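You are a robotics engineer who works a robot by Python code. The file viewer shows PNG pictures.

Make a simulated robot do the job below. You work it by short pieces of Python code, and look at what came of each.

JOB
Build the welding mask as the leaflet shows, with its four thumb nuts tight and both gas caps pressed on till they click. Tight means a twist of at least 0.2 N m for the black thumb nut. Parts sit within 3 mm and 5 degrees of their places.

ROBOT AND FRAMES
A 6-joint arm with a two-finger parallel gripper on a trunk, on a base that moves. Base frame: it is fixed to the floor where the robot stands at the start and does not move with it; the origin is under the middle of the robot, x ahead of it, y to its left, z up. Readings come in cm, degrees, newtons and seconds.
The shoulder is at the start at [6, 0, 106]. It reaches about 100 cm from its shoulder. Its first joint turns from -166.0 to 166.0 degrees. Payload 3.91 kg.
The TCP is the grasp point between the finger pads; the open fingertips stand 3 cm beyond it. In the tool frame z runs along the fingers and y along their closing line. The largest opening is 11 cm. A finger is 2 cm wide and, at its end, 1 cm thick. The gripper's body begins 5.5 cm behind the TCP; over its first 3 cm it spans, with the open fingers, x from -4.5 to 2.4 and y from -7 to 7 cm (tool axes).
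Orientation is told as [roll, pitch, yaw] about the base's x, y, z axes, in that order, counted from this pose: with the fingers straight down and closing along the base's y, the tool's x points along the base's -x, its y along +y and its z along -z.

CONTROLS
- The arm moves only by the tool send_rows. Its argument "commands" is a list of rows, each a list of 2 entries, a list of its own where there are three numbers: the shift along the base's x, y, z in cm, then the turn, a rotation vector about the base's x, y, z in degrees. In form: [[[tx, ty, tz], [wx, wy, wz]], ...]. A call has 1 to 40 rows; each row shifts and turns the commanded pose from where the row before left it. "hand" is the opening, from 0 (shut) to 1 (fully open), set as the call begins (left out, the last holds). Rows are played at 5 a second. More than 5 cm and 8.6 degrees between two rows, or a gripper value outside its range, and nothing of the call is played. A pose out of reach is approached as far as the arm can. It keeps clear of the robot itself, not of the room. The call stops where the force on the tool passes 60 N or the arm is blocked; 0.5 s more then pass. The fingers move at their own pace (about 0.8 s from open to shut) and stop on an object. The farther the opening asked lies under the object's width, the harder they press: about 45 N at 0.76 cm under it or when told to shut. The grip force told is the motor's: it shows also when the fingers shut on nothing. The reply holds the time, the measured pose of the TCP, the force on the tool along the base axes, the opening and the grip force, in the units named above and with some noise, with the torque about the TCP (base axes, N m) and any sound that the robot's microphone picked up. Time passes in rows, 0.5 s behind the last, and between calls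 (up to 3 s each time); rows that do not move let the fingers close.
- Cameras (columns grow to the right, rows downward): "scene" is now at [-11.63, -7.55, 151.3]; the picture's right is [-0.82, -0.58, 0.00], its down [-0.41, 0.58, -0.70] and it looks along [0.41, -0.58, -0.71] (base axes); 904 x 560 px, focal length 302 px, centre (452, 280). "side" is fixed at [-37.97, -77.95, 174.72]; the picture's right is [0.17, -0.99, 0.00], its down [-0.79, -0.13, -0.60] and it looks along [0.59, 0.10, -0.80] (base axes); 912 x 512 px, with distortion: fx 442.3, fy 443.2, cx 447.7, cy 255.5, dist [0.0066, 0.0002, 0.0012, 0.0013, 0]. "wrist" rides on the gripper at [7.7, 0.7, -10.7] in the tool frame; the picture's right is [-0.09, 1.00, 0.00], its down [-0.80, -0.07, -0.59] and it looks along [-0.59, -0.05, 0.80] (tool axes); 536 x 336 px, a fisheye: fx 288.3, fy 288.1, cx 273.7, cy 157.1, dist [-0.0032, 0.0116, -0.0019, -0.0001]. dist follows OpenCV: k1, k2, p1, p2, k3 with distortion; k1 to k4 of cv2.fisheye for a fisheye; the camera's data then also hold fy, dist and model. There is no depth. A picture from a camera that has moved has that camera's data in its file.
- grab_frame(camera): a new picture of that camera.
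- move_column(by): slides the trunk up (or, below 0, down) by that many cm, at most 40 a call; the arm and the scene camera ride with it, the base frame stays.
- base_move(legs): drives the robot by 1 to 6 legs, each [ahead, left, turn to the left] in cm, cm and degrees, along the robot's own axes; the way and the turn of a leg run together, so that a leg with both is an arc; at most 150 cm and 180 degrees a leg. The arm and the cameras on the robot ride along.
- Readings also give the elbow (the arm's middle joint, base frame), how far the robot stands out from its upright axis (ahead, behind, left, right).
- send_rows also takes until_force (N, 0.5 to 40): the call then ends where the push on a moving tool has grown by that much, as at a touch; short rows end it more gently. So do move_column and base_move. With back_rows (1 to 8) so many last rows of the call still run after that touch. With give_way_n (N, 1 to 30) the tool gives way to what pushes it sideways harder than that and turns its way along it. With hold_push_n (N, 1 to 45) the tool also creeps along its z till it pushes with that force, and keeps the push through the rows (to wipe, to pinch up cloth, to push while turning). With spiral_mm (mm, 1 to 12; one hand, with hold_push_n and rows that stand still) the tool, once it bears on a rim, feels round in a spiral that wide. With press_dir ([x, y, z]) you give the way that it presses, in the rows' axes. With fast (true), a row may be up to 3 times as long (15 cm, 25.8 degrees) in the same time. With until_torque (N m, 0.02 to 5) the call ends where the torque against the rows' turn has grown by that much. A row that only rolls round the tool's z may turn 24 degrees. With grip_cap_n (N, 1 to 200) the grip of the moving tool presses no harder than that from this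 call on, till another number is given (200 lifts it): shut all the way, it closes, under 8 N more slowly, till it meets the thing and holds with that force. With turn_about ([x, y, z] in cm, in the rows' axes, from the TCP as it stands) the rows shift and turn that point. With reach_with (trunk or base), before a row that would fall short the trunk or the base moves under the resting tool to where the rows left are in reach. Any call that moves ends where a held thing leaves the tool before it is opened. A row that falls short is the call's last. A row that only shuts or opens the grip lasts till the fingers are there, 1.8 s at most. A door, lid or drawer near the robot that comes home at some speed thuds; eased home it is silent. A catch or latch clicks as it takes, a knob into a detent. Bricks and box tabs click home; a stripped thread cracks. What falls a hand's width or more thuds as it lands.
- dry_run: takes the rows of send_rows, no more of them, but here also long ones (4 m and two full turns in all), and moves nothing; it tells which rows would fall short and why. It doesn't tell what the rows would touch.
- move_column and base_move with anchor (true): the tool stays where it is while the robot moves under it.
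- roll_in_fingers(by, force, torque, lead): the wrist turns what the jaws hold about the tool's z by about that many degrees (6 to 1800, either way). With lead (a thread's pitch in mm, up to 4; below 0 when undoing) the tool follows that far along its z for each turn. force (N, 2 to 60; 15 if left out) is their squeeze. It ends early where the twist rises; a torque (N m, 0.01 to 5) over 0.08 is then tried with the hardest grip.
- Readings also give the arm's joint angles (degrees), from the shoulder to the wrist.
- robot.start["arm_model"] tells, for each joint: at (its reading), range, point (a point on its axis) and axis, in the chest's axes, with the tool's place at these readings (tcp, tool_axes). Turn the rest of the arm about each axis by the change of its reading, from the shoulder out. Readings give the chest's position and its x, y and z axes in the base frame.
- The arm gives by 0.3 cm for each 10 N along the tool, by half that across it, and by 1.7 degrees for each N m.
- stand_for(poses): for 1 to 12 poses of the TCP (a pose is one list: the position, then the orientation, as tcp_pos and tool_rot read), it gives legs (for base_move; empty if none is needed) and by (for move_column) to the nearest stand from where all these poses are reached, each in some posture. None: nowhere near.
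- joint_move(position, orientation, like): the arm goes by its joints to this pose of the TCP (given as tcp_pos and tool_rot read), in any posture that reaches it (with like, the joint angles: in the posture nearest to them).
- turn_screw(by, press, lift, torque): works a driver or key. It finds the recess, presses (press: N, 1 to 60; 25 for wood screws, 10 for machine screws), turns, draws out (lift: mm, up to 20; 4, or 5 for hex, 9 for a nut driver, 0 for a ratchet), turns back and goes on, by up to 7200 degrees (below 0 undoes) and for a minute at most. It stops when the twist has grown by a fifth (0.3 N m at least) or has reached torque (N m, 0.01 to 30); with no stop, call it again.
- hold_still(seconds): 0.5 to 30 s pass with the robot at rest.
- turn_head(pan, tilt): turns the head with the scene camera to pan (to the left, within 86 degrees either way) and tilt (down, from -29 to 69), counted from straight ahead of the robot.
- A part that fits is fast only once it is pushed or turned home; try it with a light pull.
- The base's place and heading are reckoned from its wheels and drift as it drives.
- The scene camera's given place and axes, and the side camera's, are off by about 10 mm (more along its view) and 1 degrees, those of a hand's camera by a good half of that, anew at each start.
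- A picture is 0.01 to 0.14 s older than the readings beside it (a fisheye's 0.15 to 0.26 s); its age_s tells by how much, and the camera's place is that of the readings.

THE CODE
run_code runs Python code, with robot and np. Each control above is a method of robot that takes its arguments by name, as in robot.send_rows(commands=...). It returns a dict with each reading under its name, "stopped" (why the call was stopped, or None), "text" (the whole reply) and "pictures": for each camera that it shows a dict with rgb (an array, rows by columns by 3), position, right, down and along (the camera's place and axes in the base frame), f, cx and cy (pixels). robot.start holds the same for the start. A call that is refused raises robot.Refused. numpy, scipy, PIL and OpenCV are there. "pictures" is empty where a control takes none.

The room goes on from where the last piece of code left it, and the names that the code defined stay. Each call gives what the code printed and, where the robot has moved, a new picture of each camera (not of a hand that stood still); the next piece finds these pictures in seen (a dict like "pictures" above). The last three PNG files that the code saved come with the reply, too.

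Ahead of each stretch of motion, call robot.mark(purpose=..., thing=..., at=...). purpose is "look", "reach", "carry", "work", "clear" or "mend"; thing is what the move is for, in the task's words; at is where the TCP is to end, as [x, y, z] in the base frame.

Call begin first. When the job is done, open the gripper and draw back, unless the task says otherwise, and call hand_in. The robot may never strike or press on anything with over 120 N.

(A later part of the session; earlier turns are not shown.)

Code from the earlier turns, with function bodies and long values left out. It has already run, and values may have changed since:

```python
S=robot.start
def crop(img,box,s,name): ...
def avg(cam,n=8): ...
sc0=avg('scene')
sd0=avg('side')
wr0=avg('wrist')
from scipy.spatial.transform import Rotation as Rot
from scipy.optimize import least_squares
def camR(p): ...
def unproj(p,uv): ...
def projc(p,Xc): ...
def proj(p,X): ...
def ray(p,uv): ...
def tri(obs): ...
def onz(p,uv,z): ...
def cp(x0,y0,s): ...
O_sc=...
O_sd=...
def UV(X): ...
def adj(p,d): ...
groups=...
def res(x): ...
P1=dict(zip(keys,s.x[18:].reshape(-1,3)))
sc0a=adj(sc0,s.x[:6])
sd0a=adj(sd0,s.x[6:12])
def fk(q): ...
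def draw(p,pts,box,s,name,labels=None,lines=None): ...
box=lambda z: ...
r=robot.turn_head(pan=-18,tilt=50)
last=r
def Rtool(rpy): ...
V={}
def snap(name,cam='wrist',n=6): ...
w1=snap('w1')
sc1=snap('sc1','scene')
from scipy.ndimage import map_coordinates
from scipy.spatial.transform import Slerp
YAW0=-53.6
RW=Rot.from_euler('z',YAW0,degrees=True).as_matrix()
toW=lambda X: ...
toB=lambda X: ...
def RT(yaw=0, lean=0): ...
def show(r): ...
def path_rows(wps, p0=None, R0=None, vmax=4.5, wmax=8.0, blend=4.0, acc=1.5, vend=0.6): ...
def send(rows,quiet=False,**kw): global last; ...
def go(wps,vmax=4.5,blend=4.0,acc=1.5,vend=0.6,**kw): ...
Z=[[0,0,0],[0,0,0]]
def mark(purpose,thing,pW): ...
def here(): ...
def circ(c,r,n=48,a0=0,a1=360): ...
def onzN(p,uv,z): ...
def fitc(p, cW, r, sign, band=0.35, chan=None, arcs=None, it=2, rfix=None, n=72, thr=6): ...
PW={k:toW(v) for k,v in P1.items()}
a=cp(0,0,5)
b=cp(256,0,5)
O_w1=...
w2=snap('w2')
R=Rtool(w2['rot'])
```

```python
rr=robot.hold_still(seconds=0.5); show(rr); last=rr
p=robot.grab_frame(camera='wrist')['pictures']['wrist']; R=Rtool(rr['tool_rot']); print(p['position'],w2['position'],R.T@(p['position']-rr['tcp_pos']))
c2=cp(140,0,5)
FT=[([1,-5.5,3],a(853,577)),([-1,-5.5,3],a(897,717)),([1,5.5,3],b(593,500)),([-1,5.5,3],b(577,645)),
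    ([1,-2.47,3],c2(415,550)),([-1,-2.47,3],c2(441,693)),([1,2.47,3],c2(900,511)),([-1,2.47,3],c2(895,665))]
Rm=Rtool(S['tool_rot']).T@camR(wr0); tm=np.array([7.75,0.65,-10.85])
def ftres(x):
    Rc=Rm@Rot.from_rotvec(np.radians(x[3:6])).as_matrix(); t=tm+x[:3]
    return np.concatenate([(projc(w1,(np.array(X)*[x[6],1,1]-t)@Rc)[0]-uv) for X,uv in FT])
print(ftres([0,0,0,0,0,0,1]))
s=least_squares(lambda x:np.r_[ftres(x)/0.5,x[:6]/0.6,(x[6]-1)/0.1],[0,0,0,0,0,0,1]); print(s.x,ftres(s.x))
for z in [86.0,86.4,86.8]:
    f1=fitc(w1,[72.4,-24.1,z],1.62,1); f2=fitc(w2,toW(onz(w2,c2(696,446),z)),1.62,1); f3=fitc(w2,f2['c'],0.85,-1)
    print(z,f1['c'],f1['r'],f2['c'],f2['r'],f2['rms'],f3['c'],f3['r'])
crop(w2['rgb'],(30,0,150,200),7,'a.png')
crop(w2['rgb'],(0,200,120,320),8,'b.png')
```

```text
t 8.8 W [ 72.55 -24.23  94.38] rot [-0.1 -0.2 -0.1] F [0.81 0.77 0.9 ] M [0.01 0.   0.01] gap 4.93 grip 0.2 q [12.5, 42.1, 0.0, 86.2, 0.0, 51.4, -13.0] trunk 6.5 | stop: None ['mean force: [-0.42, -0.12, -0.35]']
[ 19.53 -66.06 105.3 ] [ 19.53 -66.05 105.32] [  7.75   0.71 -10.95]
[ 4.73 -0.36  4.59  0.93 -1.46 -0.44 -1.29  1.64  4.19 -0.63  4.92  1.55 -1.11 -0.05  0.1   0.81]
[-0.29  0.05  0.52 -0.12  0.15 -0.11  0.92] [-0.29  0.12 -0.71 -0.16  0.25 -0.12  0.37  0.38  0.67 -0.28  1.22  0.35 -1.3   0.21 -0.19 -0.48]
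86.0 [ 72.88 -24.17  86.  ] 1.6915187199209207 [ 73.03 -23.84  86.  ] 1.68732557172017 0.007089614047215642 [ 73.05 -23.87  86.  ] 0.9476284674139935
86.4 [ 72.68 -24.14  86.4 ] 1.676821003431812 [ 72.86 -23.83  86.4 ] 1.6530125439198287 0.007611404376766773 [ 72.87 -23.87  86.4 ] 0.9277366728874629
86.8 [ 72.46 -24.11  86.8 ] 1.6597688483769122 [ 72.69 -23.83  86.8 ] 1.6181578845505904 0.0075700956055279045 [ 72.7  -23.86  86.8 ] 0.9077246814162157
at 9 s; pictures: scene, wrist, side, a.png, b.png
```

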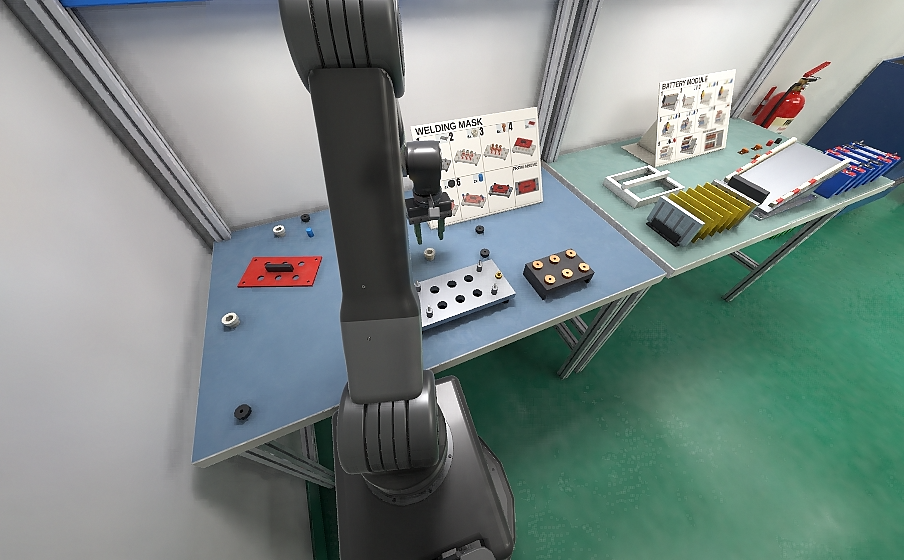

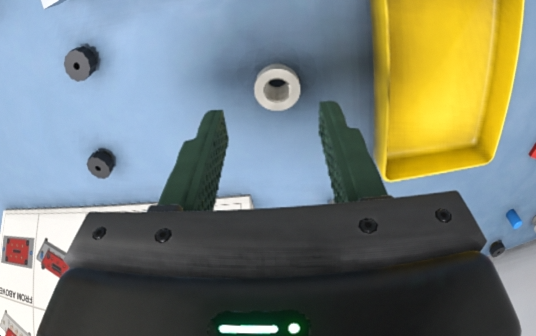

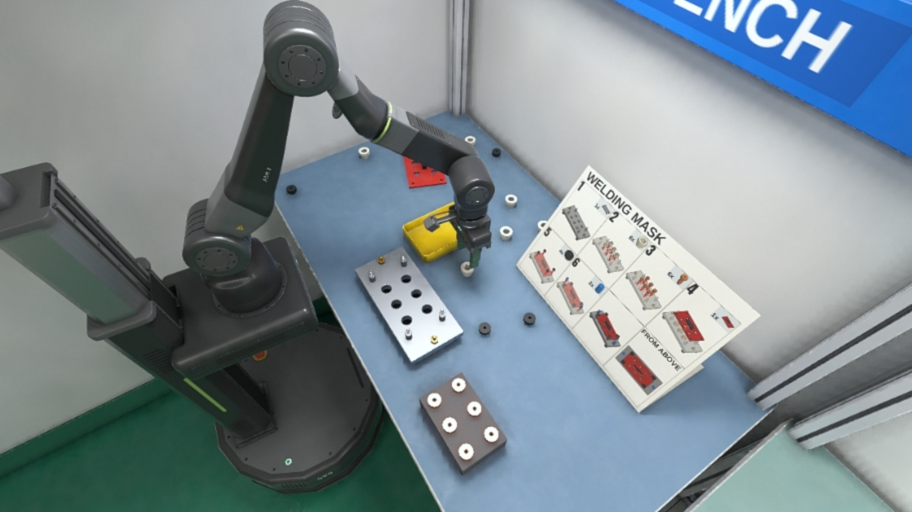

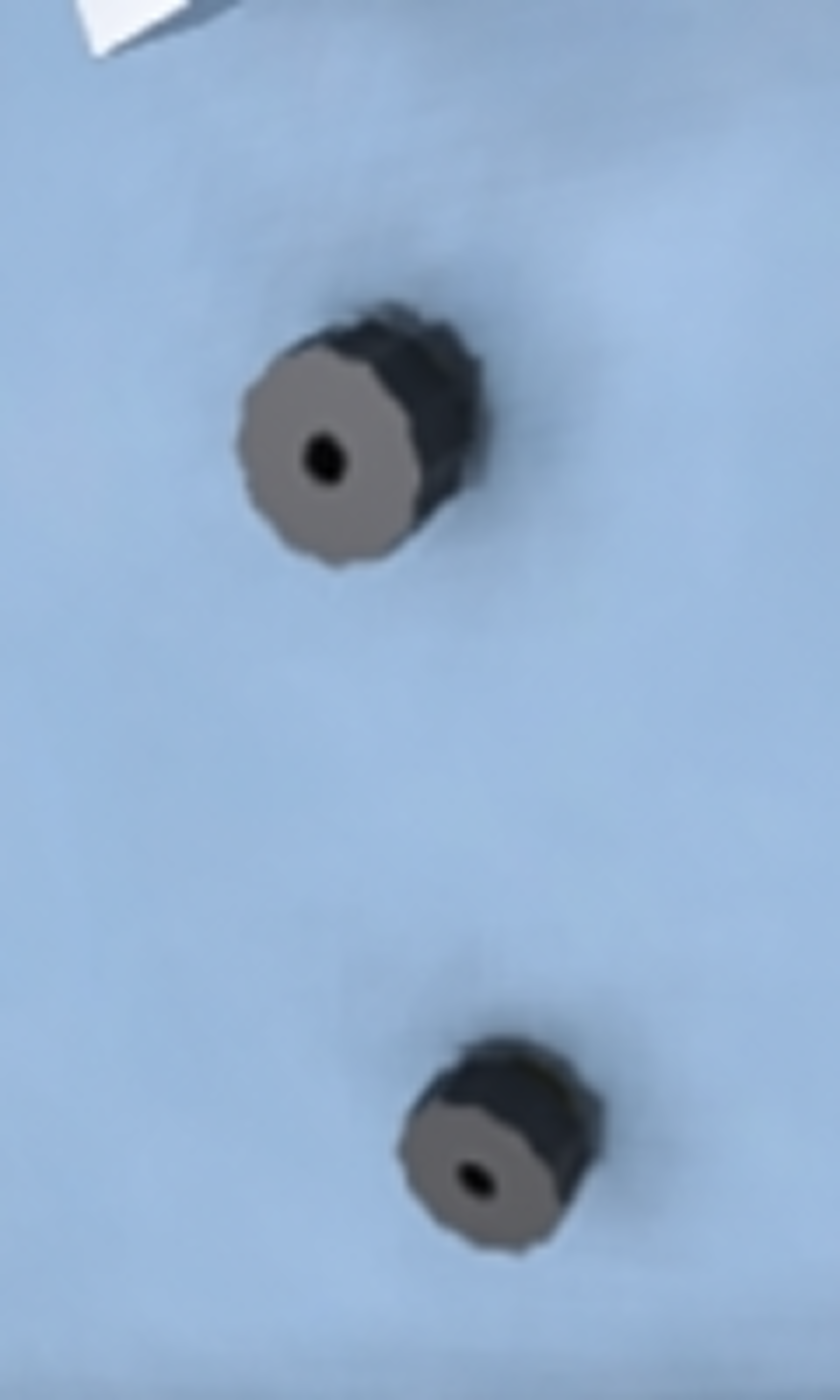

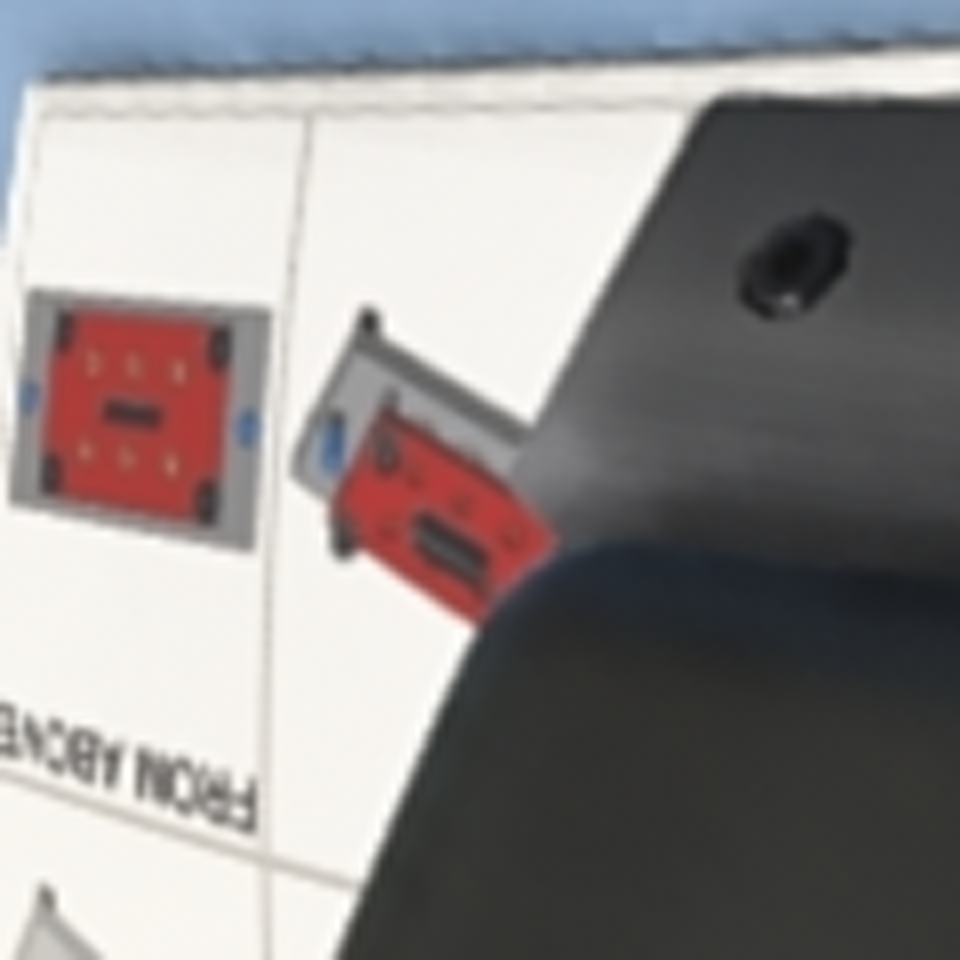

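```python
RM=np.diag([-1,1,-1.])@camR(wr0); TM=np.array([7.7,0.7,-10.7])
def toolpose(p):
    R=camR(p)@RM.T; return np.array(p['position'])-R@TM, R
def cur():
    return toolpose(robot.grab_frame(camera='wrist')['pictures']['wrist'])
def rpy(R):
    e=Rot.from_matrix(R@np.diag([-1,1,-1.])).as_euler('xyz',degrees=True); e[2]-=YAW0; return e
def here(): return toW(cur()[0])
def go(wps,vmax=4.5,blend=4.0,acc=1.5,vend=0.6,**kw):
    p0,R0=cur(); return send(path_rows(wps,p0=p0,R0=R0,vmax=vmax,blend=blend,acc=acc,vend=vend),**kw)
def show(r):
    t,R=cur()
    extra=[l for l in r['text'].split('\n') if not l.startswith(('time','tcp_pos','tool_rot','ft_force','moment','finger_gap','grip_force','joint angles','elbow','trunk travel','robot x','stands out','chest','head pan','joints allow'))]
    print('t',r.get('time'),'W',toW(t),'rot',rpy(R),'F',toW(r['ft_force']),'M',toW(r['moment']),'gap',r['finger_gap'],'grip',r['grip_force'],'q',r['joint angles'],'trunk',r['trunk travel left (down, up)'][1],'| stop:',r['stopped'],extra)
def rest(name=None):
    global last
    last=robot.hold_still(seconds=0.5)
    if name: return snap(name)
w2=snap('w2'); show(last)
MC=np.array([-0.24,0,0.37,0,0,0])
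def cal(p,x=None):
    x=MC if x is None else x
    t,R=toolpose(p); q=dict(p); q['position']=t+R@(TM+x[:3]); Rc=R@RM@Rot.from_rotvec(np.radians(x[3:6])).as_matrix()
    q['right'],q['down'],q['along']=Rc.T; return q
OBS={'w1':{},'w2':{}}
def addc(vn,k,guess_uv,r,sg,z=None,**kw):
    p=cal(V[vn]); z=PW[k][2] if z is None else z
    c=toW(onz(p,guess_uv,z)) if guess_uv is not None else PW[k]
    f=fitc(p,c,r,sg,**kw)
    if f is None: print(vn,k,'none'); return
    OBS.setdefault(vn,{})[k]=f['uv']; print(vn,k,f['c'],'r %.3f rms %.3f n %d'%(f['r'],f['rms'],f['n'])); return f
for k in ['h1','h2','h3']: addc('w1',k,O_w1[k],1.18,-1)
for k in ['z1','z2','z3','z4','z5','z6']: addc('w1',k,O_w1[k],1.3,1)
addc('w1','sF',O_w1['sF'],1.62,1); addc('w1','sE',O_w1['sE'],1.62,1)
for k in ['n4','r1','r2','r3','r4','p1','p2']: OBS['w1'][k]=np.array(O_w1[k])
addc('w2','sF',(277,89),1.62,1)
addc('w2','n4',(76,66),0.28,-1,band=0.2); addc('w2','n3',(97,169),0.28,-1,band=0.2)
crop(w2['rgb'],(30,0,150,200),7,'a.png')
crop(w2['rgb'],(360,0,536,280),5,'b.png')
```

```text
t 8.8 W [ 72.48 -24.18  94.61] rot [ 0.1  -0.09 -0.09] F [0.81 0.77 0.9 ] M [0.01 0.   0.01] gap 4.93 grip 0.2 q [12.5, 42.1, 0.0, 86.2, 0.0, 51.4, -13.0] trunk 6.5 | stop: None ['mean force: [-0.42, -0.12, -0.35]']
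w1 h1 [ 57.7  -21.29  88.48] r 1.173 rms 0.009 n 72
w1 h2 [ 58.12 -25.99  88.48] r 1.165 rms 0.011 n 72
w1 h3 [ 58.55 -30.67  88.48] r 1.177 rms 0.010 n 72
w1 z1 [ 56.44 -49.2   89.94] r 1.305 rms 0.014 n 72
w1 z2 [ 56.91 -54.55  89.94] r 1.305 rms 0.015 n 72
w1 z3 [ 57.37 -59.9   89.94] r 1.291 rms 0.018 n 72
w1 z4 [ 50.99 -49.66  89.94] r 1.296 rms 0.012 n 72
w1 z5 [ 51.46 -55.03  89.94] r 1.288 rms 0.016 n 72
w1 z6 [ 51.94 -60.4   89.94] r 1.289 rms 0.017 n 72
w1 sF [ 72.48 -24.09  86.85] r 1.642 rms 0.017 n 72
w1 sE [ 86.73 -18.77  86.84] r 1.648 rms 0.025 n 72
w2 sF [ 72.75 -23.93  86.85] r 1.572 rms 0.008 n 72
w2 n4 [ 68.67 -39.25  86.14] r 0.294 rms 0.004 n 72
w2 n3 [ 78.68 -41.66  86.14] r 0.281 rms 0.007 n 72
at 9 s; pictures: a.png, b.png
```

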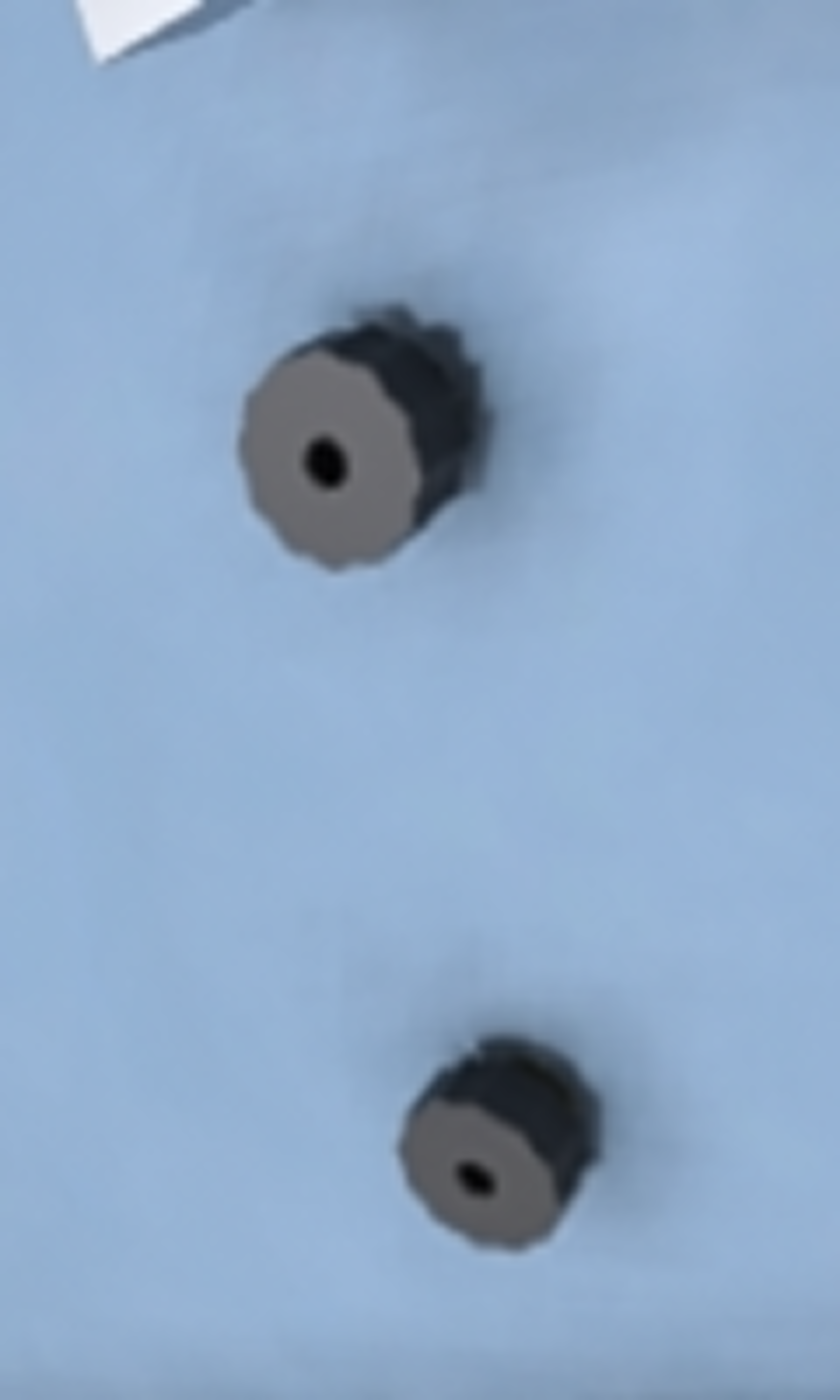

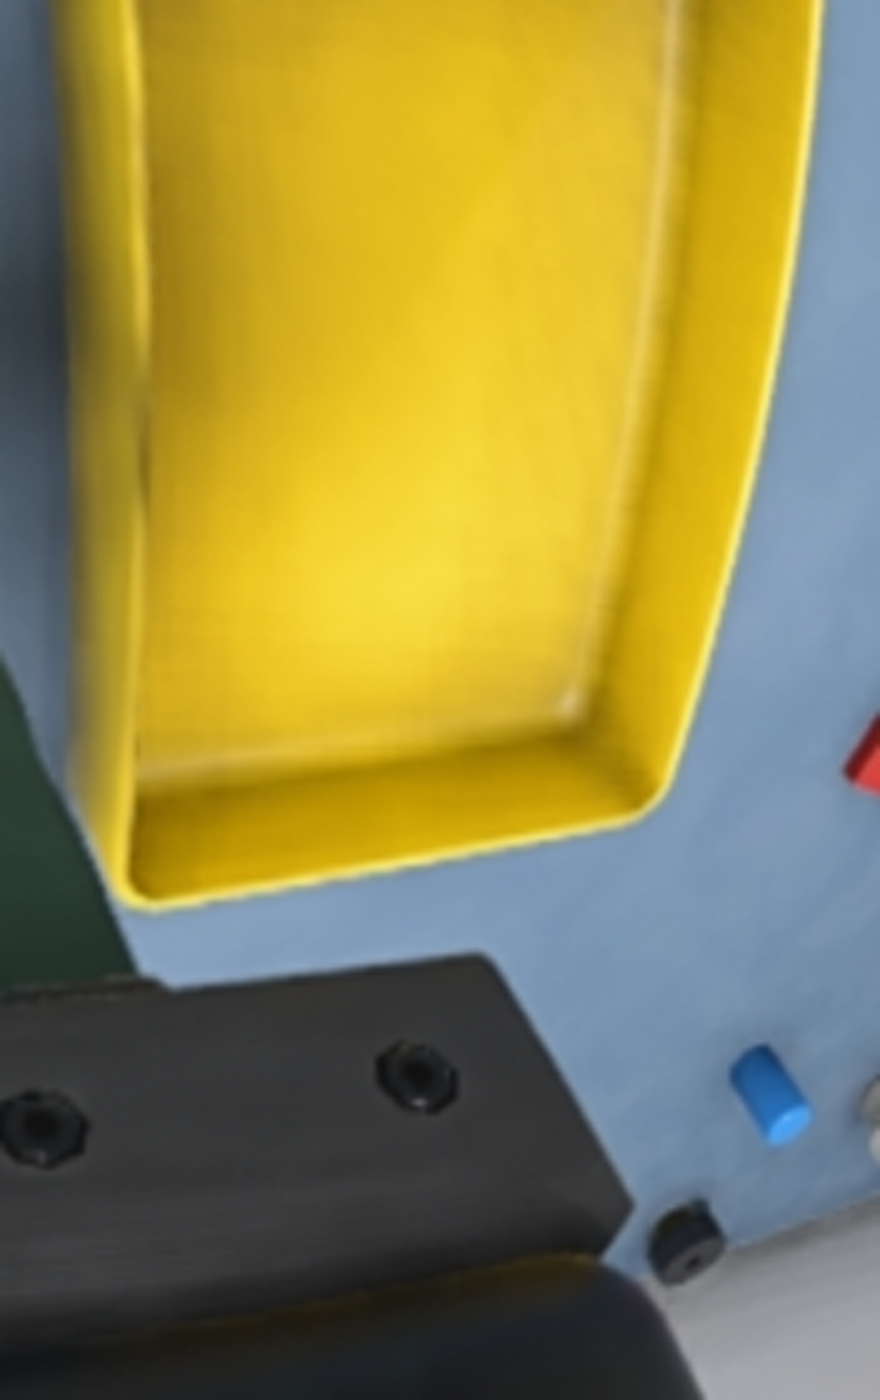

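```python
OBS['w2']['p2']=np.array(cp(30,0,7)(98,66)); e=cp(360,0,5); OBS['w2']['c1']=np.array(e(786,1124)); OBS['w2']['n2']=np.array(e(694,1262))
FIX={'sc0':(sc0,O_sc),'sd0':(sd0,O_sd)}
GROUPS=dict(groups)
SIG={}
def BA(verbose=True,views=None):
    global MC,PW,sd0a,sc0a,VD
    views=[v for v in OBS if OBS[v]] if views is None else views
    ks=[k for k in PW if sum(k in OBS[v] for v in views)+sum(k in O for _,O in FIX.values())>=2 or any(k in g for g in GROUPS.values())]
    nv=len(views); idx={k:i for i,k in enumerate(ks)}
    def res(x):
        X=x[19+6*nv:].reshape(-1,3); XB=toB(X); r=[x[:6]/0.6,[(x[6]-1)/0.1],x[7:19]/1.2]
        Rc=RM@Rot.from_rotvec(np.radians(x[3:6])).as_matrix(); t=TM+x[:3]
        r.append(((projc(w1,(np.array([f[0] for f in FT])*[x[6],1,1]-t)@Rc)-np.array([f[1] for f in FT]))/0.8).ravel())
        for j,(cam,O) in enumerate(FIX.values()):
            kk=[k for k in O if k in idx]; r.append(((proj(adj(cam,x[7+6*j:13+6*j]),XB[[idx[k] for k in kk]])-np.array([O[k] for k in kk]))/0.45).ravel())
        for j,v in enumerate(views):
            d=x[19+6*j:25+6*j]; r.append(d/np.array([.03,.03,.03,.06,.06,.06])); kk=[k for k in OBS[v] if k in idx]
            sg=np.array([0.2 if k[0] in 'hzsn' else 0.6 for k in kk])[:,None]
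            r.append(((proj(adj(cal(V[v],x[:6]),d),XB[[idx[k] for k in kk]])-np.array([OBS[v][k] for k in kk]))/sg).ravel())
        for g in GROUPS.values():
            zs=X[[idx[k] for k in g],2]; r.append((zs-zs.mean())/0.01)
        return np.concatenate(r)
    x0=np.r_[MC,0.92,np.zeros(12+6*nv),np.concatenate([PW[k] for k in ks])]
    s=least_squares(res,x0,loss='soft_l1',max_nfev=40)
    MC=s.x[:6]; X=s.x[19+6*nv:].reshape(-1,3)
    for k in ks: PW[k]=X[idx[k]]
    sc0a=adj(sc0,s.x[7:13]); sd0a=adj(sd0,s.x[13:19]); VD={v:s.x[19+6*j:25+6*j] for j,v in enumerate(views)}
    cov=np.linalg.pinv(s.jac.T@s.jac); sd=np.sqrt(np.diag(cov))
    print('cost',round(s.cost,1),'MC',MC,'+-',sd[:6],'fw',round(s.x[6],2))
    if verbose:
        for v in views:
            p=adj(cal(V[v]),VD[v]); print(v,VD[v],{k:round(float(np.linalg.norm(proj(p,toB(PW[k]))[0]-OBS[v][k])),1) for k in OBS[v]})
        for k in ks: print(k,PW[k],sd[19+6*nv+3*idx[k]:][:3])
BA()
```

```text
cost 15.5 MC [-0.2  -0.    0.35 -0.21  0.25 -0.19] +- [0.05 0.05 0.06 0.16 0.16 0.18] fw 0.92
w1 [ 0.02 -0.    0.01 -0.03 -0.04  0.04] {'h1': 0.0, 'h2': 0.0, 'h3': 0.0, 'z1': 0.0, 'z2': 0.0, 'z3': 0.0, 'z4': 0.0, 'z5': 0.0, 'z6': 0.1, 'sF': 0.1, 'sE': 0.0, 'n4': 0.1, 'r1': 0.2, 'r2': 0.3, 'r3': 0.2, 'r4': 0.1, 'p1': 0.4, 'p2': 0.4}
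w2 [-0.03  0.   -0.01  0.02  0.05 -0.02] {'sF': 0.1, 'n4': 0.1, 'n3': 0.0, 'p2': 0.2, 'c1': 0.2, 'n2': 0.1}
sA [65.64 28.04 86.38] [0.26 0.29 0.18]
sB [96.79 18.16 86.38] [0.3  0.28 0.18]
sC [94.65 -9.16 86.38] [0.23 0.19 0.18]
sD [ 97.2  -21.24  86.38] [0.23 0.18 0.18]
sE [ 87.47 -18.43  86.38] [0.16 0.1  0.18]
sF [ 72.96 -23.91  86.38] [0.09 0.05 0.18]
n1 [41.87 23.33 85.63] [0.24 0.27 0.13]
n2 [101.97  10.71  85.63] [0.3  0.27 0.13]
n3 [ 79.17 -42.12  85.63] [0.12 0.12 0.13]
n4 [ 68.85 -39.68  85.63] [0.09 0.1  0.13]
c1 [93.8   9.28 86.36] [0.27 0.26 0.21]
r1 [86.81 24.75 84.4 ] [0.28 0.29 0.22]
r2 [81.86  8.03 84.4 ] [0.22 0.2  0.22]
r3 [73.86 10.47 84.4 ] [0.2  0.2  0.22]
r4 [78.73 27.15 84.4 ] [0.26 0.29 0.22]
h1 [ 57.97 -21.18  87.8 ] [0.07 0.07 0.14]
h2 [ 58.42 -25.97  87.8 ] [0.07 0.07 0.14]
h3 [ 58.89 -30.75  87.8 ] [0.07 0.07 0.14]
h4 [ 52.78 -21.67  87.8 ] [0.11 0.12 0.14]
h5 [ 53.26 -26.43  87.8 ] [0.11 0.12 0.14]
h6 [ 53.7  -31.22  87.8 ] [0.11 0.12 0.14]
z1 [ 56.86 -49.78  89.1 ] [0.11 0.13 0.16]
z2 [ 57.37 -55.26  89.1 ] [0.13 0.15 0.16]
z3 [ 57.87 -60.73  89.1 ] [0.15 0.18 0.16]
z4 [ 51.28 -50.28  89.1 ] [0.12 0.14 0.16]
z5 [ 51.79 -55.76  89.1 ] [0.13 0.16 0.16]
z6 [ 52.3  -61.25  89.1 ] [0.15 0.19 0.16]
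p1 [ 60.97 -11.89  87.8 ] [0.11 0.11 0.14]
p2 [ 63.59 -39.3   87.8 ] [0.09 0.11 0.14]
p3 [ 50.7  -40.56  87.8 ] [0.13 0.14 0.14]
l1 [ 99.99 -26.65 110.3 ] [0.27 0.18 0.21]
l2 [102.28 -68.67 110.47] [0.34 0.24 0.28]
l3 [ 85.14 -27.59  84.16] [0.21 0.16 0.28]
l4 [ 87.28 -69.69  84.62] [0.29 0.23 0.35]
c2 [106.37 -17.22  86.36] [0.51 0.25 0.21]
at 9 s; pictures: none, as the robot has not moved
```

```python
PY=5.5
g=np.array([72.96,-23.91,88.7])
go([(g+[0,0,2.5],RT(PY)),(g,None)],vmax=2.5,blend=1.5,acc=1.0,vend=0.4)
send([Z],hand=0.0,grip_cap_n=22)
w3=rest('w3'); show(last)
crop(w3['rgb'],(200,50,350,190),8,'a.png')
```

```text
t 10.3 W [ 73.   -23.78  88.65] rot [0.09 0.04 5.66] F [-0.22 -0.46 -1.  ] M [-0.01 -0.01  0.  ] gap 4.93 grip 0.1 q [12.0, 48.5, 0.0, 86.7, 0.1, 44.9, -18.3] trunk 6.5 | stop: None []
t 11.6 W [ 73.04 -23.91  88.66] rot [ 0.15 -0.06  5.73] F [0.3 0.4 0.4] M [0.01 0.02 0.02] gap 3.12 grip 20.0 q [12.0, 48.4, 0.0, 86.8, 0.1, 44.7, -18.4] trunk 6.5 | stop: None ['mean force: [0.0, -0.09, 0.03]']
t 12.1 W [ 73.03 -23.91  88.66] rot [ 0.14 -0.06  5.73] F [-0.14  0.48  0.4 ] M [-0.02 -0.03 -0.01] gap 3.12 grip 20.5 q [12.0, 48.4, 0.0, 86.8, 0.1, 44.7, -18.4] trunk 6.5 | stop: None ['mean force: [-0.23, -0.02, 0.04]']
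at 12 s; pictures: scene, wrist, side, a.png
```

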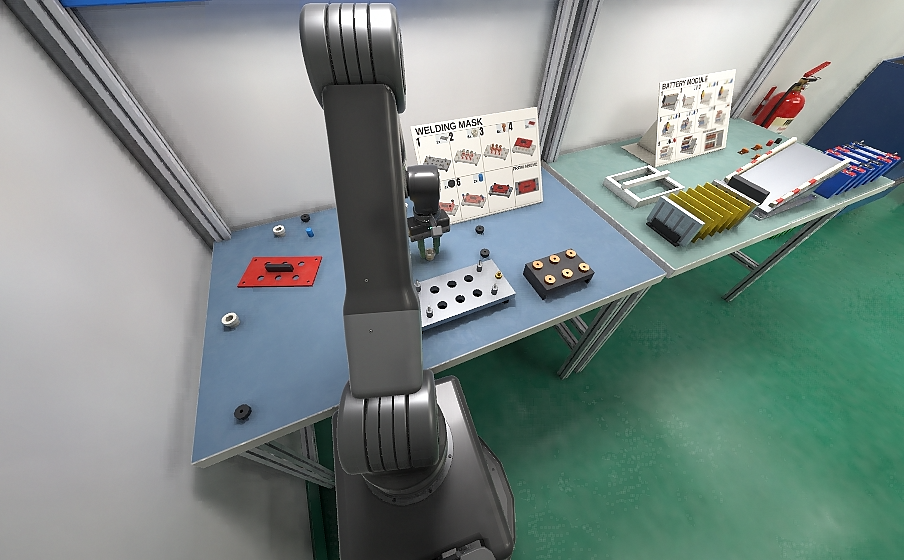

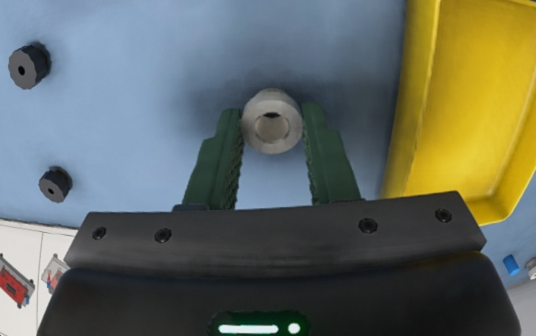

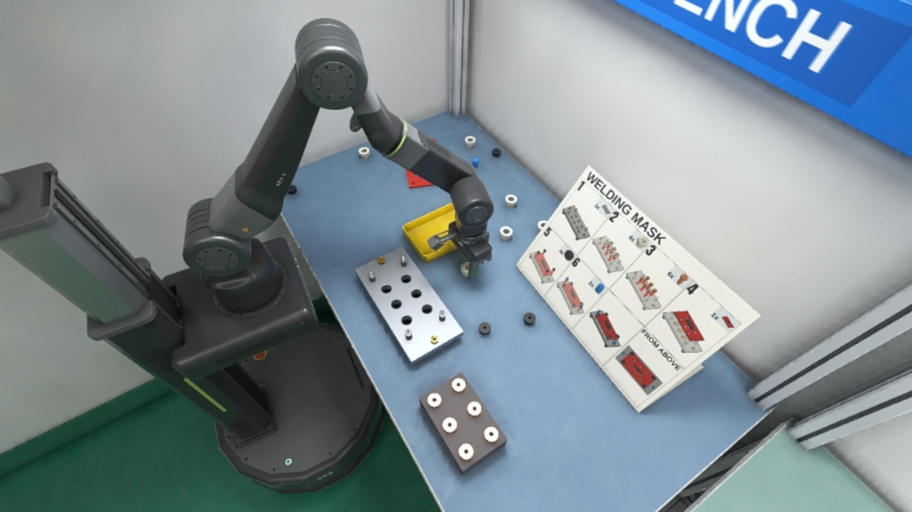

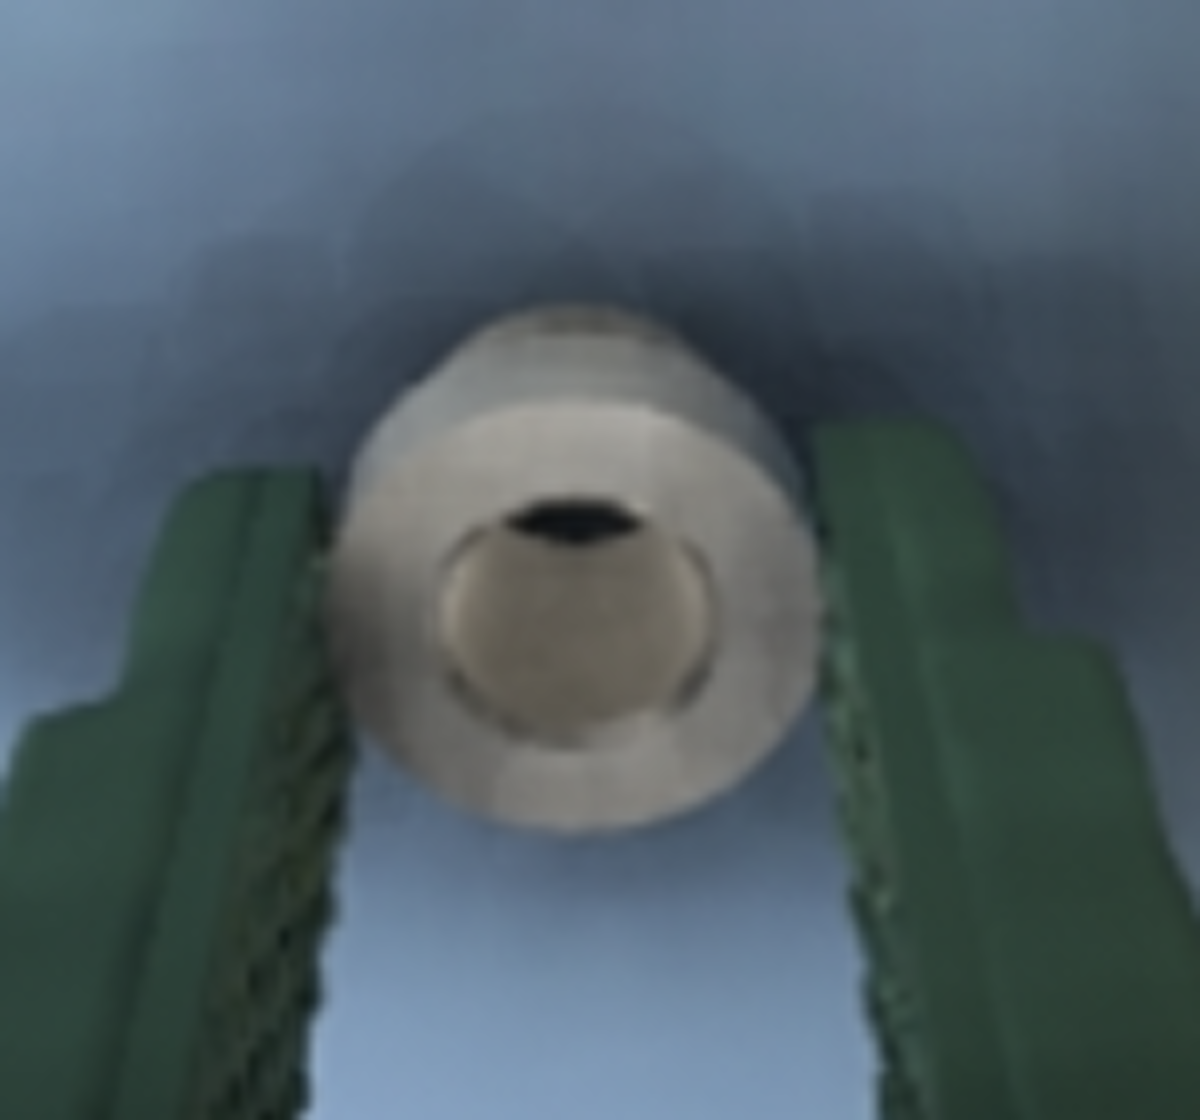

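```python
addc('w3','n4',(21,70),0.29,-1,band=0.2); addc('w3','n3',(51,187),0.29,-1,band=0.2)
e=cp(200,50,8)
def edge_on(p,pts,z):
    E=toW(onzN(p,np.array(pts),z))[:,:2]
    s=least_squares(lambda x:np.linalg.norm(E-x[:2],axis=1)-x[2],[*E.mean(0),1.5]); return s.x
p=cal(w3)
for z in [86.2,86.4,86.6]:
    f=fitc(p,[73,-23.9,z],1.6,1,chan=[1,0,-0.5],arcs=[(-60,60),(140,220)],band=0.2); print(z,f['c'],f['r'],f['rms'],f['n'])
f=fitc(p,[73,-23.9,86.38],1.6,1,chan=[1,0,-0.5],arcs=[(-60,60),(140,220)],band=0.2)
c=f['c']
draw(p,toB(f['E']),(200,50,350,190),8,'a.png',lines=[toB(circ(c,1.6)),toB(circ(c-[0,0,0.8],1.6,a0=100,a1=260)),toB(circ(c-[0,0,2.3],1.15,a0=100,a1=260)),toB(circ(c-[0,0,2.3],0.85,a0=-60,a1=60))])
```

```text
w3 n4 [ 68.97 -39.59  85.63] r 0.308 rms 0.003 n 72
w3 n3 none
86.2 [ 73.16 -23.92  86.2 ] 1.6244051023451769 0.0062289652208838975 40
86.4 [ 73.04 -23.92  86.4 ] 1.5988106754400266 0.005952111096803936 40
86.6 [ 72.92 -23.92  86.6 ] 1.5735062075622064 0.005848198615111766 40
at 12 s; pictures: a.png
```

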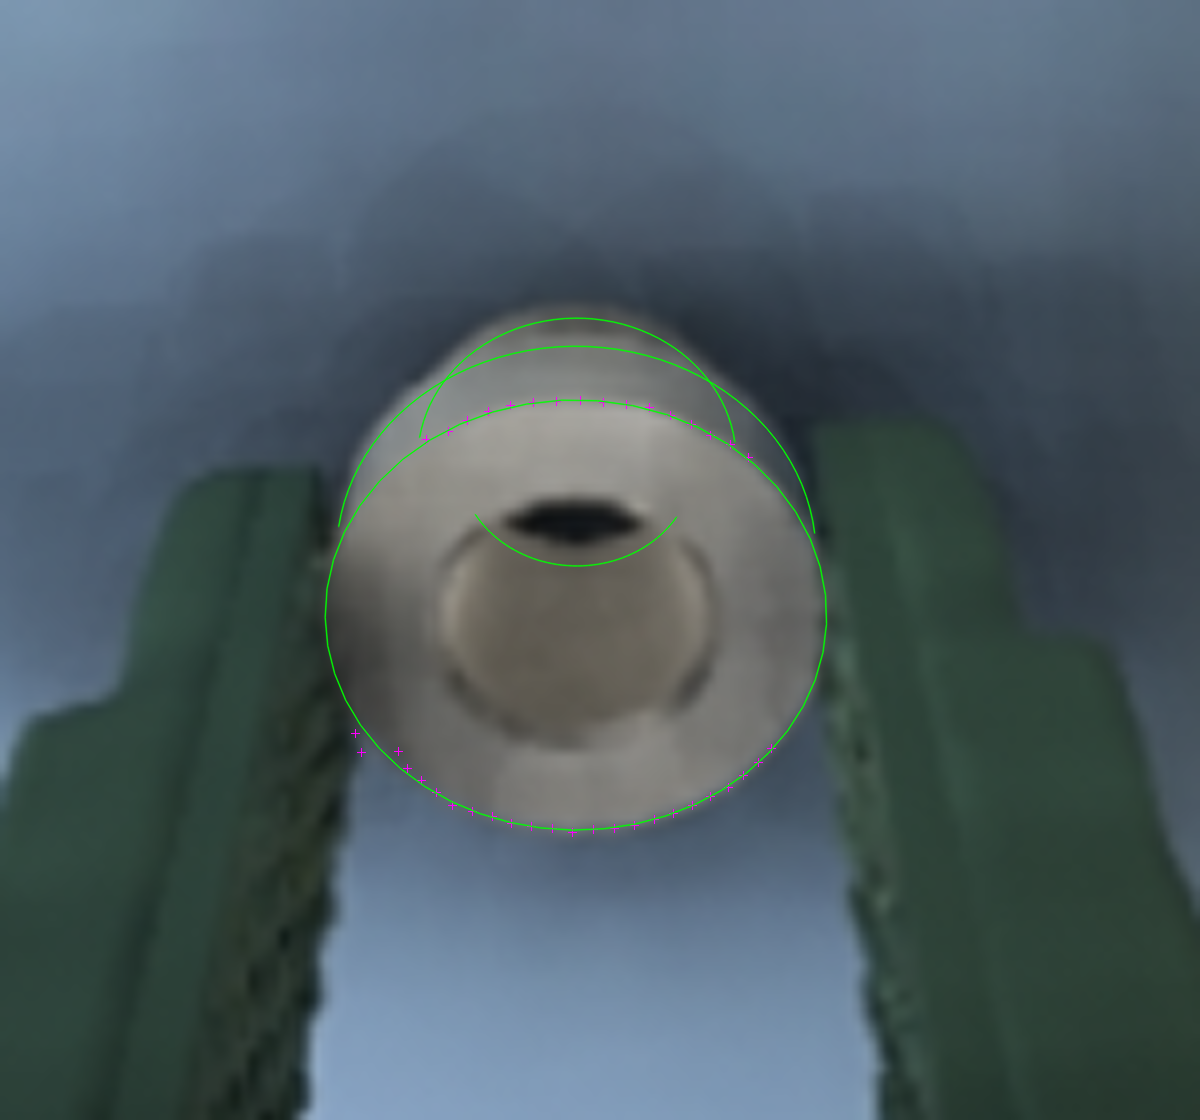

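```python
h=PW['h2'].copy()
mark("carry","white sleeve 1",[h[0],h[1],91.1])
t=here()
go([([t[0],t[1],97],None),([h[0],h[1],97],RT(PY))],blend=5)
w4=rest('w4'); show(last)
for k in ['h1','h3']: addc('w4',k,None,1.2,-1)
addc('w4','h2',None,1.2,-1,arcs=[(70,290)])
for k in ['h4','h5','h6']: addc('w4',k,None,1.2,-1)
draw(cal(w4),None,(130,0,410,170),5,'a.png',lines=[toB(circ(PW[k],1.2)) for k in ['h1','h2','h3','h4','h5','h6']])
```

```text
t 14.2 W [ 58.02 -25.9   97.08] rot [-0.14  0.11  5.17] F [-0.38  0.16 -0.7 ] M [-0.02  0.   -0.01] gap 3.12 grip 20.5 q [19.7, 28.0, 0.0, 106.5, -0.3, 45.4, -25.2] trunk 6.5 | stop: None []
t 14.7 W [ 58.02 -25.89  97.08] rot [-0.15  0.11  5.18] F [ 0.38 -0.16  0.1 ] M [ 0.   -0.01 -0.01] gap 3.12 grip 20.8 q [19.7, 28.0, 0.0, 106.5, -0.3, 45.4, -25.2] trunk 6.5 | stop: None ['mean force: [-0.06, 0.13, -0.07]']
w4 h1 [ 57.77 -21.2   87.8 ] r 1.223 rms 0.007 n 72
w4 h3 [ 58.65 -30.73  87.8 ] r 1.220 rms 0.004 n 72
w4 h2 [ 58.22 -25.97  87.8 ] r 1.225 rms 0.006 n 44
w4 h4 [ 52.62 -21.68  87.8 ] r 1.223 rms 0.005 n 43
w4 h5 [ 53.06 -26.45  87.8 ] r 1.228 rms 0.004 n 47
w4 h6 [ 53.5  -31.21  87.8 ] r 1.225 rms 0.006 n 61
at 15 s; pictures: scene, wrist, side, a.png
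```

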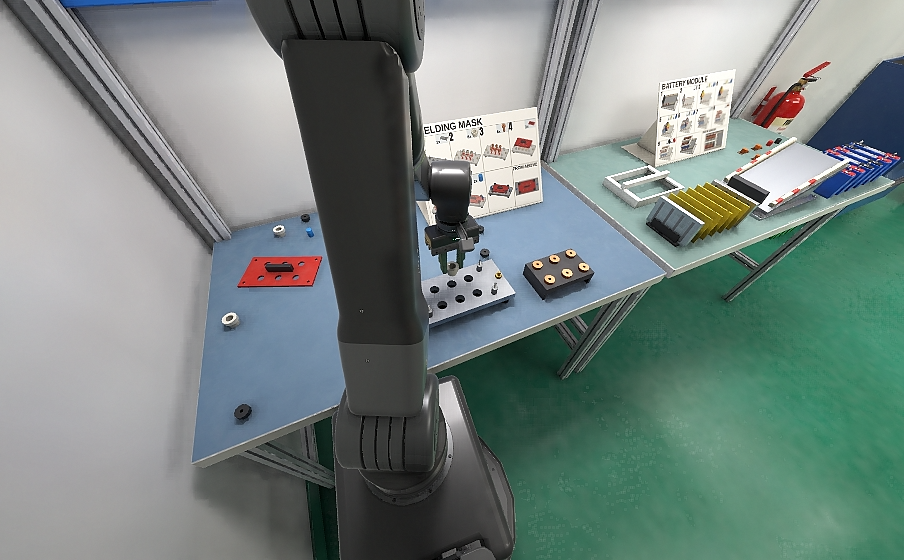

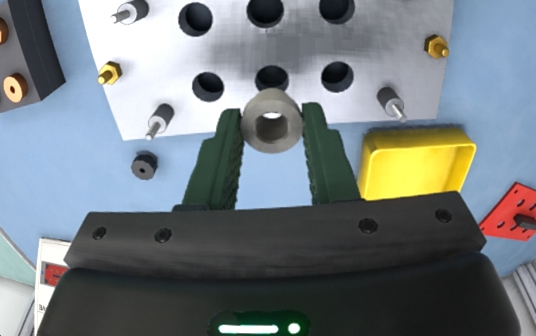

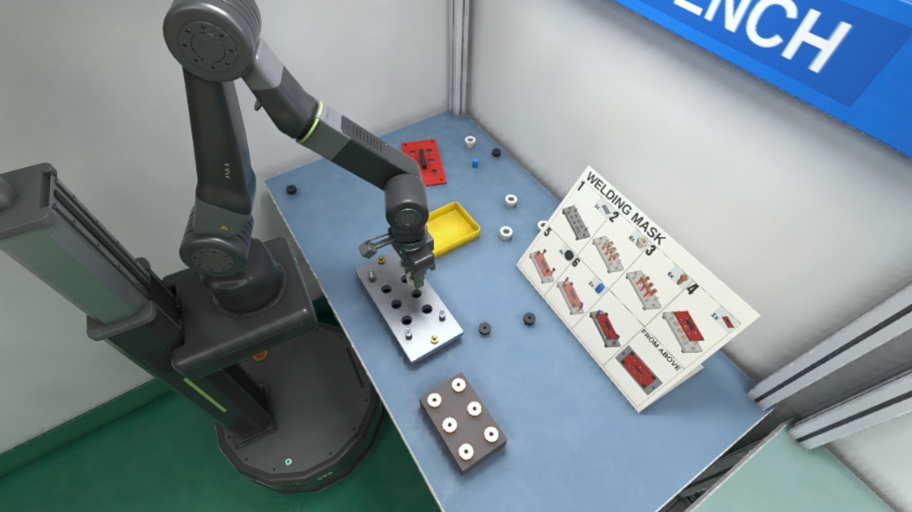

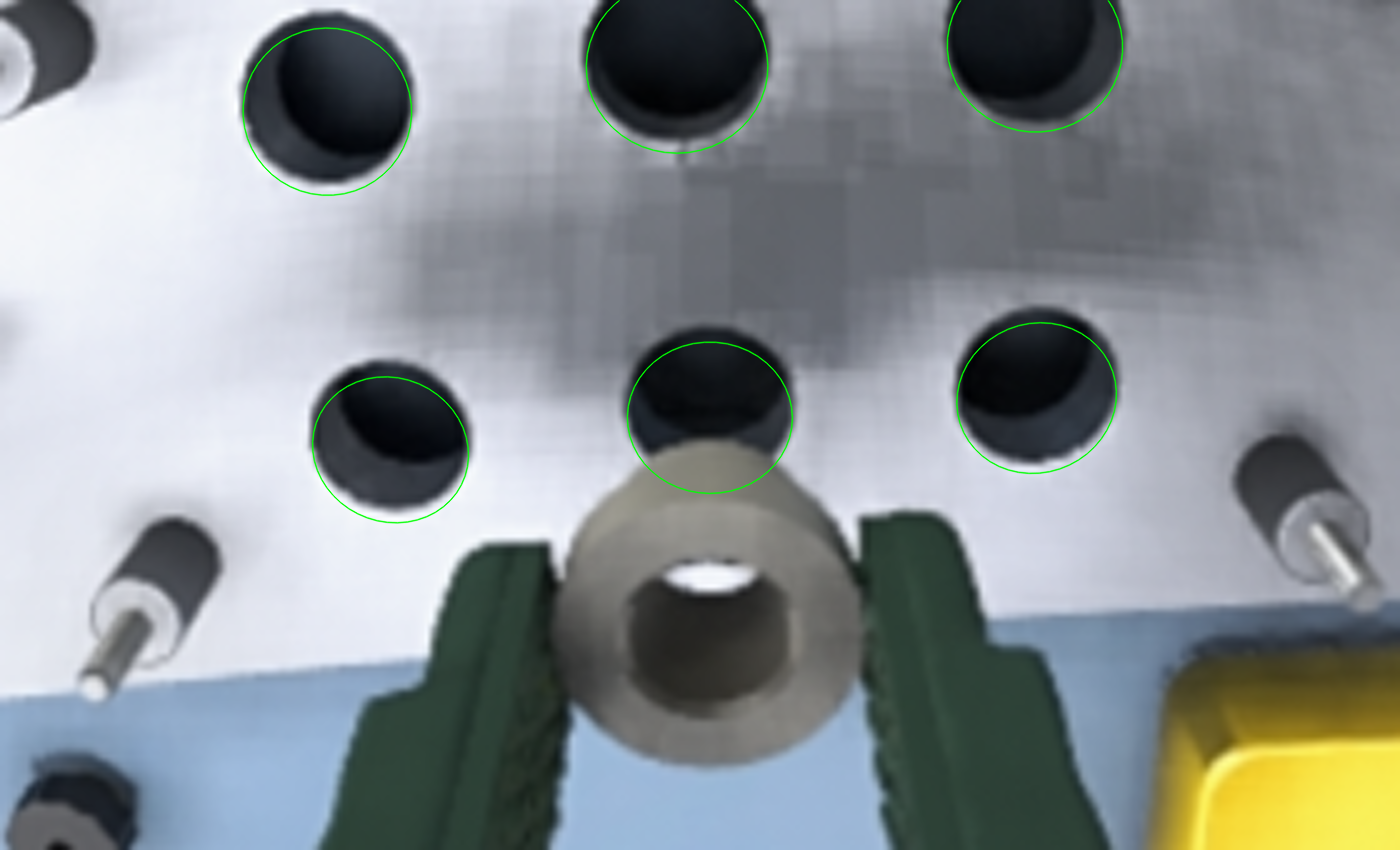

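```python
OBS['w4']['p2']=np.array([122.3,140.6]); del OBS['w4']['p2']
addc('w4','n4',(142,171),0.29,-1,band=0.2)
BA(verbose=False); print({v:VD[v] for v in VD}); print({k:PW[k] for k in ['h1','h2','h3','h4','sF','n4','z1']})
HK=['h1','h2','h3','h4','h5','h6']
HL={'h1':(2.6,4.8),'h2':(2.6,0),'h3':(2.6,-4.8),'h4':(-2.6,4.8),'h5':(-2.6,0),'h6':(-2.6,-4.8)}
def platefit(meas,L=HL,p=None):
    ks=list(meas); A=np.array([L[k] for k in ks]); B=np.array([meas[k][:2] for k in ks])
    def f(x):
        c,s=np.cos(np.radians(x[2])),np.sin(np.radians(x[2])); return (x[3]*A@np.array([[c,s],[-s,c]])+x[:2]-B).ravel()
    s=least_squares(f,[*B.mean(0),PY,1]); return s.x,np.abs(s.fun).max()
p=cal(w4); m={k:toW(onz(p,OBS['w4'][k],PW['h2'][2])) for k in HK}; print(m['h2'],platefit(m),here())
```

```text
w4 n4 [ 68.57 -39.63  85.63] r 0.279 rms 0.005 n 72
cost 24.0 MC [-0.19  0.01  0.36 -0.26  0.2  -0.17] +- [0.05 0.05 0.06 0.14 0.16 0.17] fw 0.92
{'w1': array([ 0.01,  0.02,  0.03,  0.01, -0.03,  0.03]), 'w2': array([-0.01, -0.01, -0.05,  0.01,  0.05, -0.01]), 'w3': array([-0.04,  0.05, -0.  ,  0.03,  0.02, -0.05]), 'w4': array([ 0.03, -0.08,  0.01, -0.08, -0.04,  0.03])}
{'h1': array([ 57.98, -21.18,  87.59]), 'h2': array([ 58.43, -26.  ,  87.59]), 'h3': array([ 58.88, -30.81,  87.59]), 'h4': array([ 52.76, -21.66,  87.59]), 'sF': array([ 73.07, -23.92,  86.17]), 'n4': array([ 68.91, -39.82,  85.43]), 'z1': array([ 56.84, -49.97,  88.89])}
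[ 58.31 -25.97  87.59] (array([ 55.7 , -26.21,   5.25,   1.01]), np.float64(0.004824914645816136)) [ 58.02 -25.89  97.08]
at 15 s; pictures: none, as the robot has not moved
```

```python
ZP=87.78
def holes(vn,ks,arcs=None,z=None,ref=None):
    p=cal(V[vn]); m={}
    for k in ks:
        f=fitc(p,[PW[k][0],PW[k][1],ZP],1.22,-1,arcs=(arcs or {}).get(k),band=0.45,it=3)
        if f: m[k]=f['c']; OBS.setdefault(vn,{})[k]=f['uv']; print(' ',k,f['c'],'r %.3f rms %.3f n %d'%(f['r'],f['rms'],f['n']))
    return m
def inhand_sleeve(vn,dz=2.26):
    p=cal(V[vn]); t,R=toolpose(V[vn]); t=toW(t); y=rpy(R)[2]
    f=fitc(p,t-[0,0,dz],1.6,1,chan=[1,0,-0.5],arcs=[(y-55,y+55),(y+140,y+220)],band=0.25,thr=3)
    print('  sleeve rel TCP',f['c']-t,'r %.3f rms %.3f n %d'%(f['r'],f['rms'],f['n'])); return f
go([([58.22,-25.97,93.25],RT(PY))],vmax=2,acc=1,vend=0.4)
w5=rest('w5'); show(last)
m=holes('w5',['h1','h3']); print((m['h1']+m['h3'])/2-here(),np.linalg.norm(m['h1']-m['h3']))
f=inhand_sleeve('w5')
draw(cal(w5),toB(f['E']),(130,0,410,170),5,'a.png')
```

```text
t 15.9 W [ 58.37 -25.89  93.34] rot [-0.13  0.06  5.7 ] F [ 0.35 -0.88  0.6 ] M [-0.04  0.01  0.02] gap 3.12 grip 20.4 q [19.7, 33.1, 0.0, 107.6, -0.4, 39.2, -25.7] trunk 6.5 | stop: None []
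t 16.4 W [ 58.37 -25.88  93.35] rot [-0.13  0.06  5.7 ] F [ 0.76 -0.31  0.5 ] M [ 0.   -0.03  0.  ] gap 3.12 grip 20.1 q [19.7, 33.1, 0.0, 107.6, -0.4, 39.2, -25.7] trunk 6.5 | stop: None ['mean force: [-0.18, 0.31, -0.32]']
  h1 [ 57.92 -21.08  87.78] r 1.228 rms 0.007 n 72
  h3 [ 58.8  -30.68  87.78] r 1.229 rms 0.006 n 72
[-0.01 -0.   -5.57] 9.631255381263228
  sleeve rel TCP [-0.04  0.01 -2.26] r 1.558 rms 0.013 n 30
at 16 s; pictures: scene, wrist, side, a.png
```

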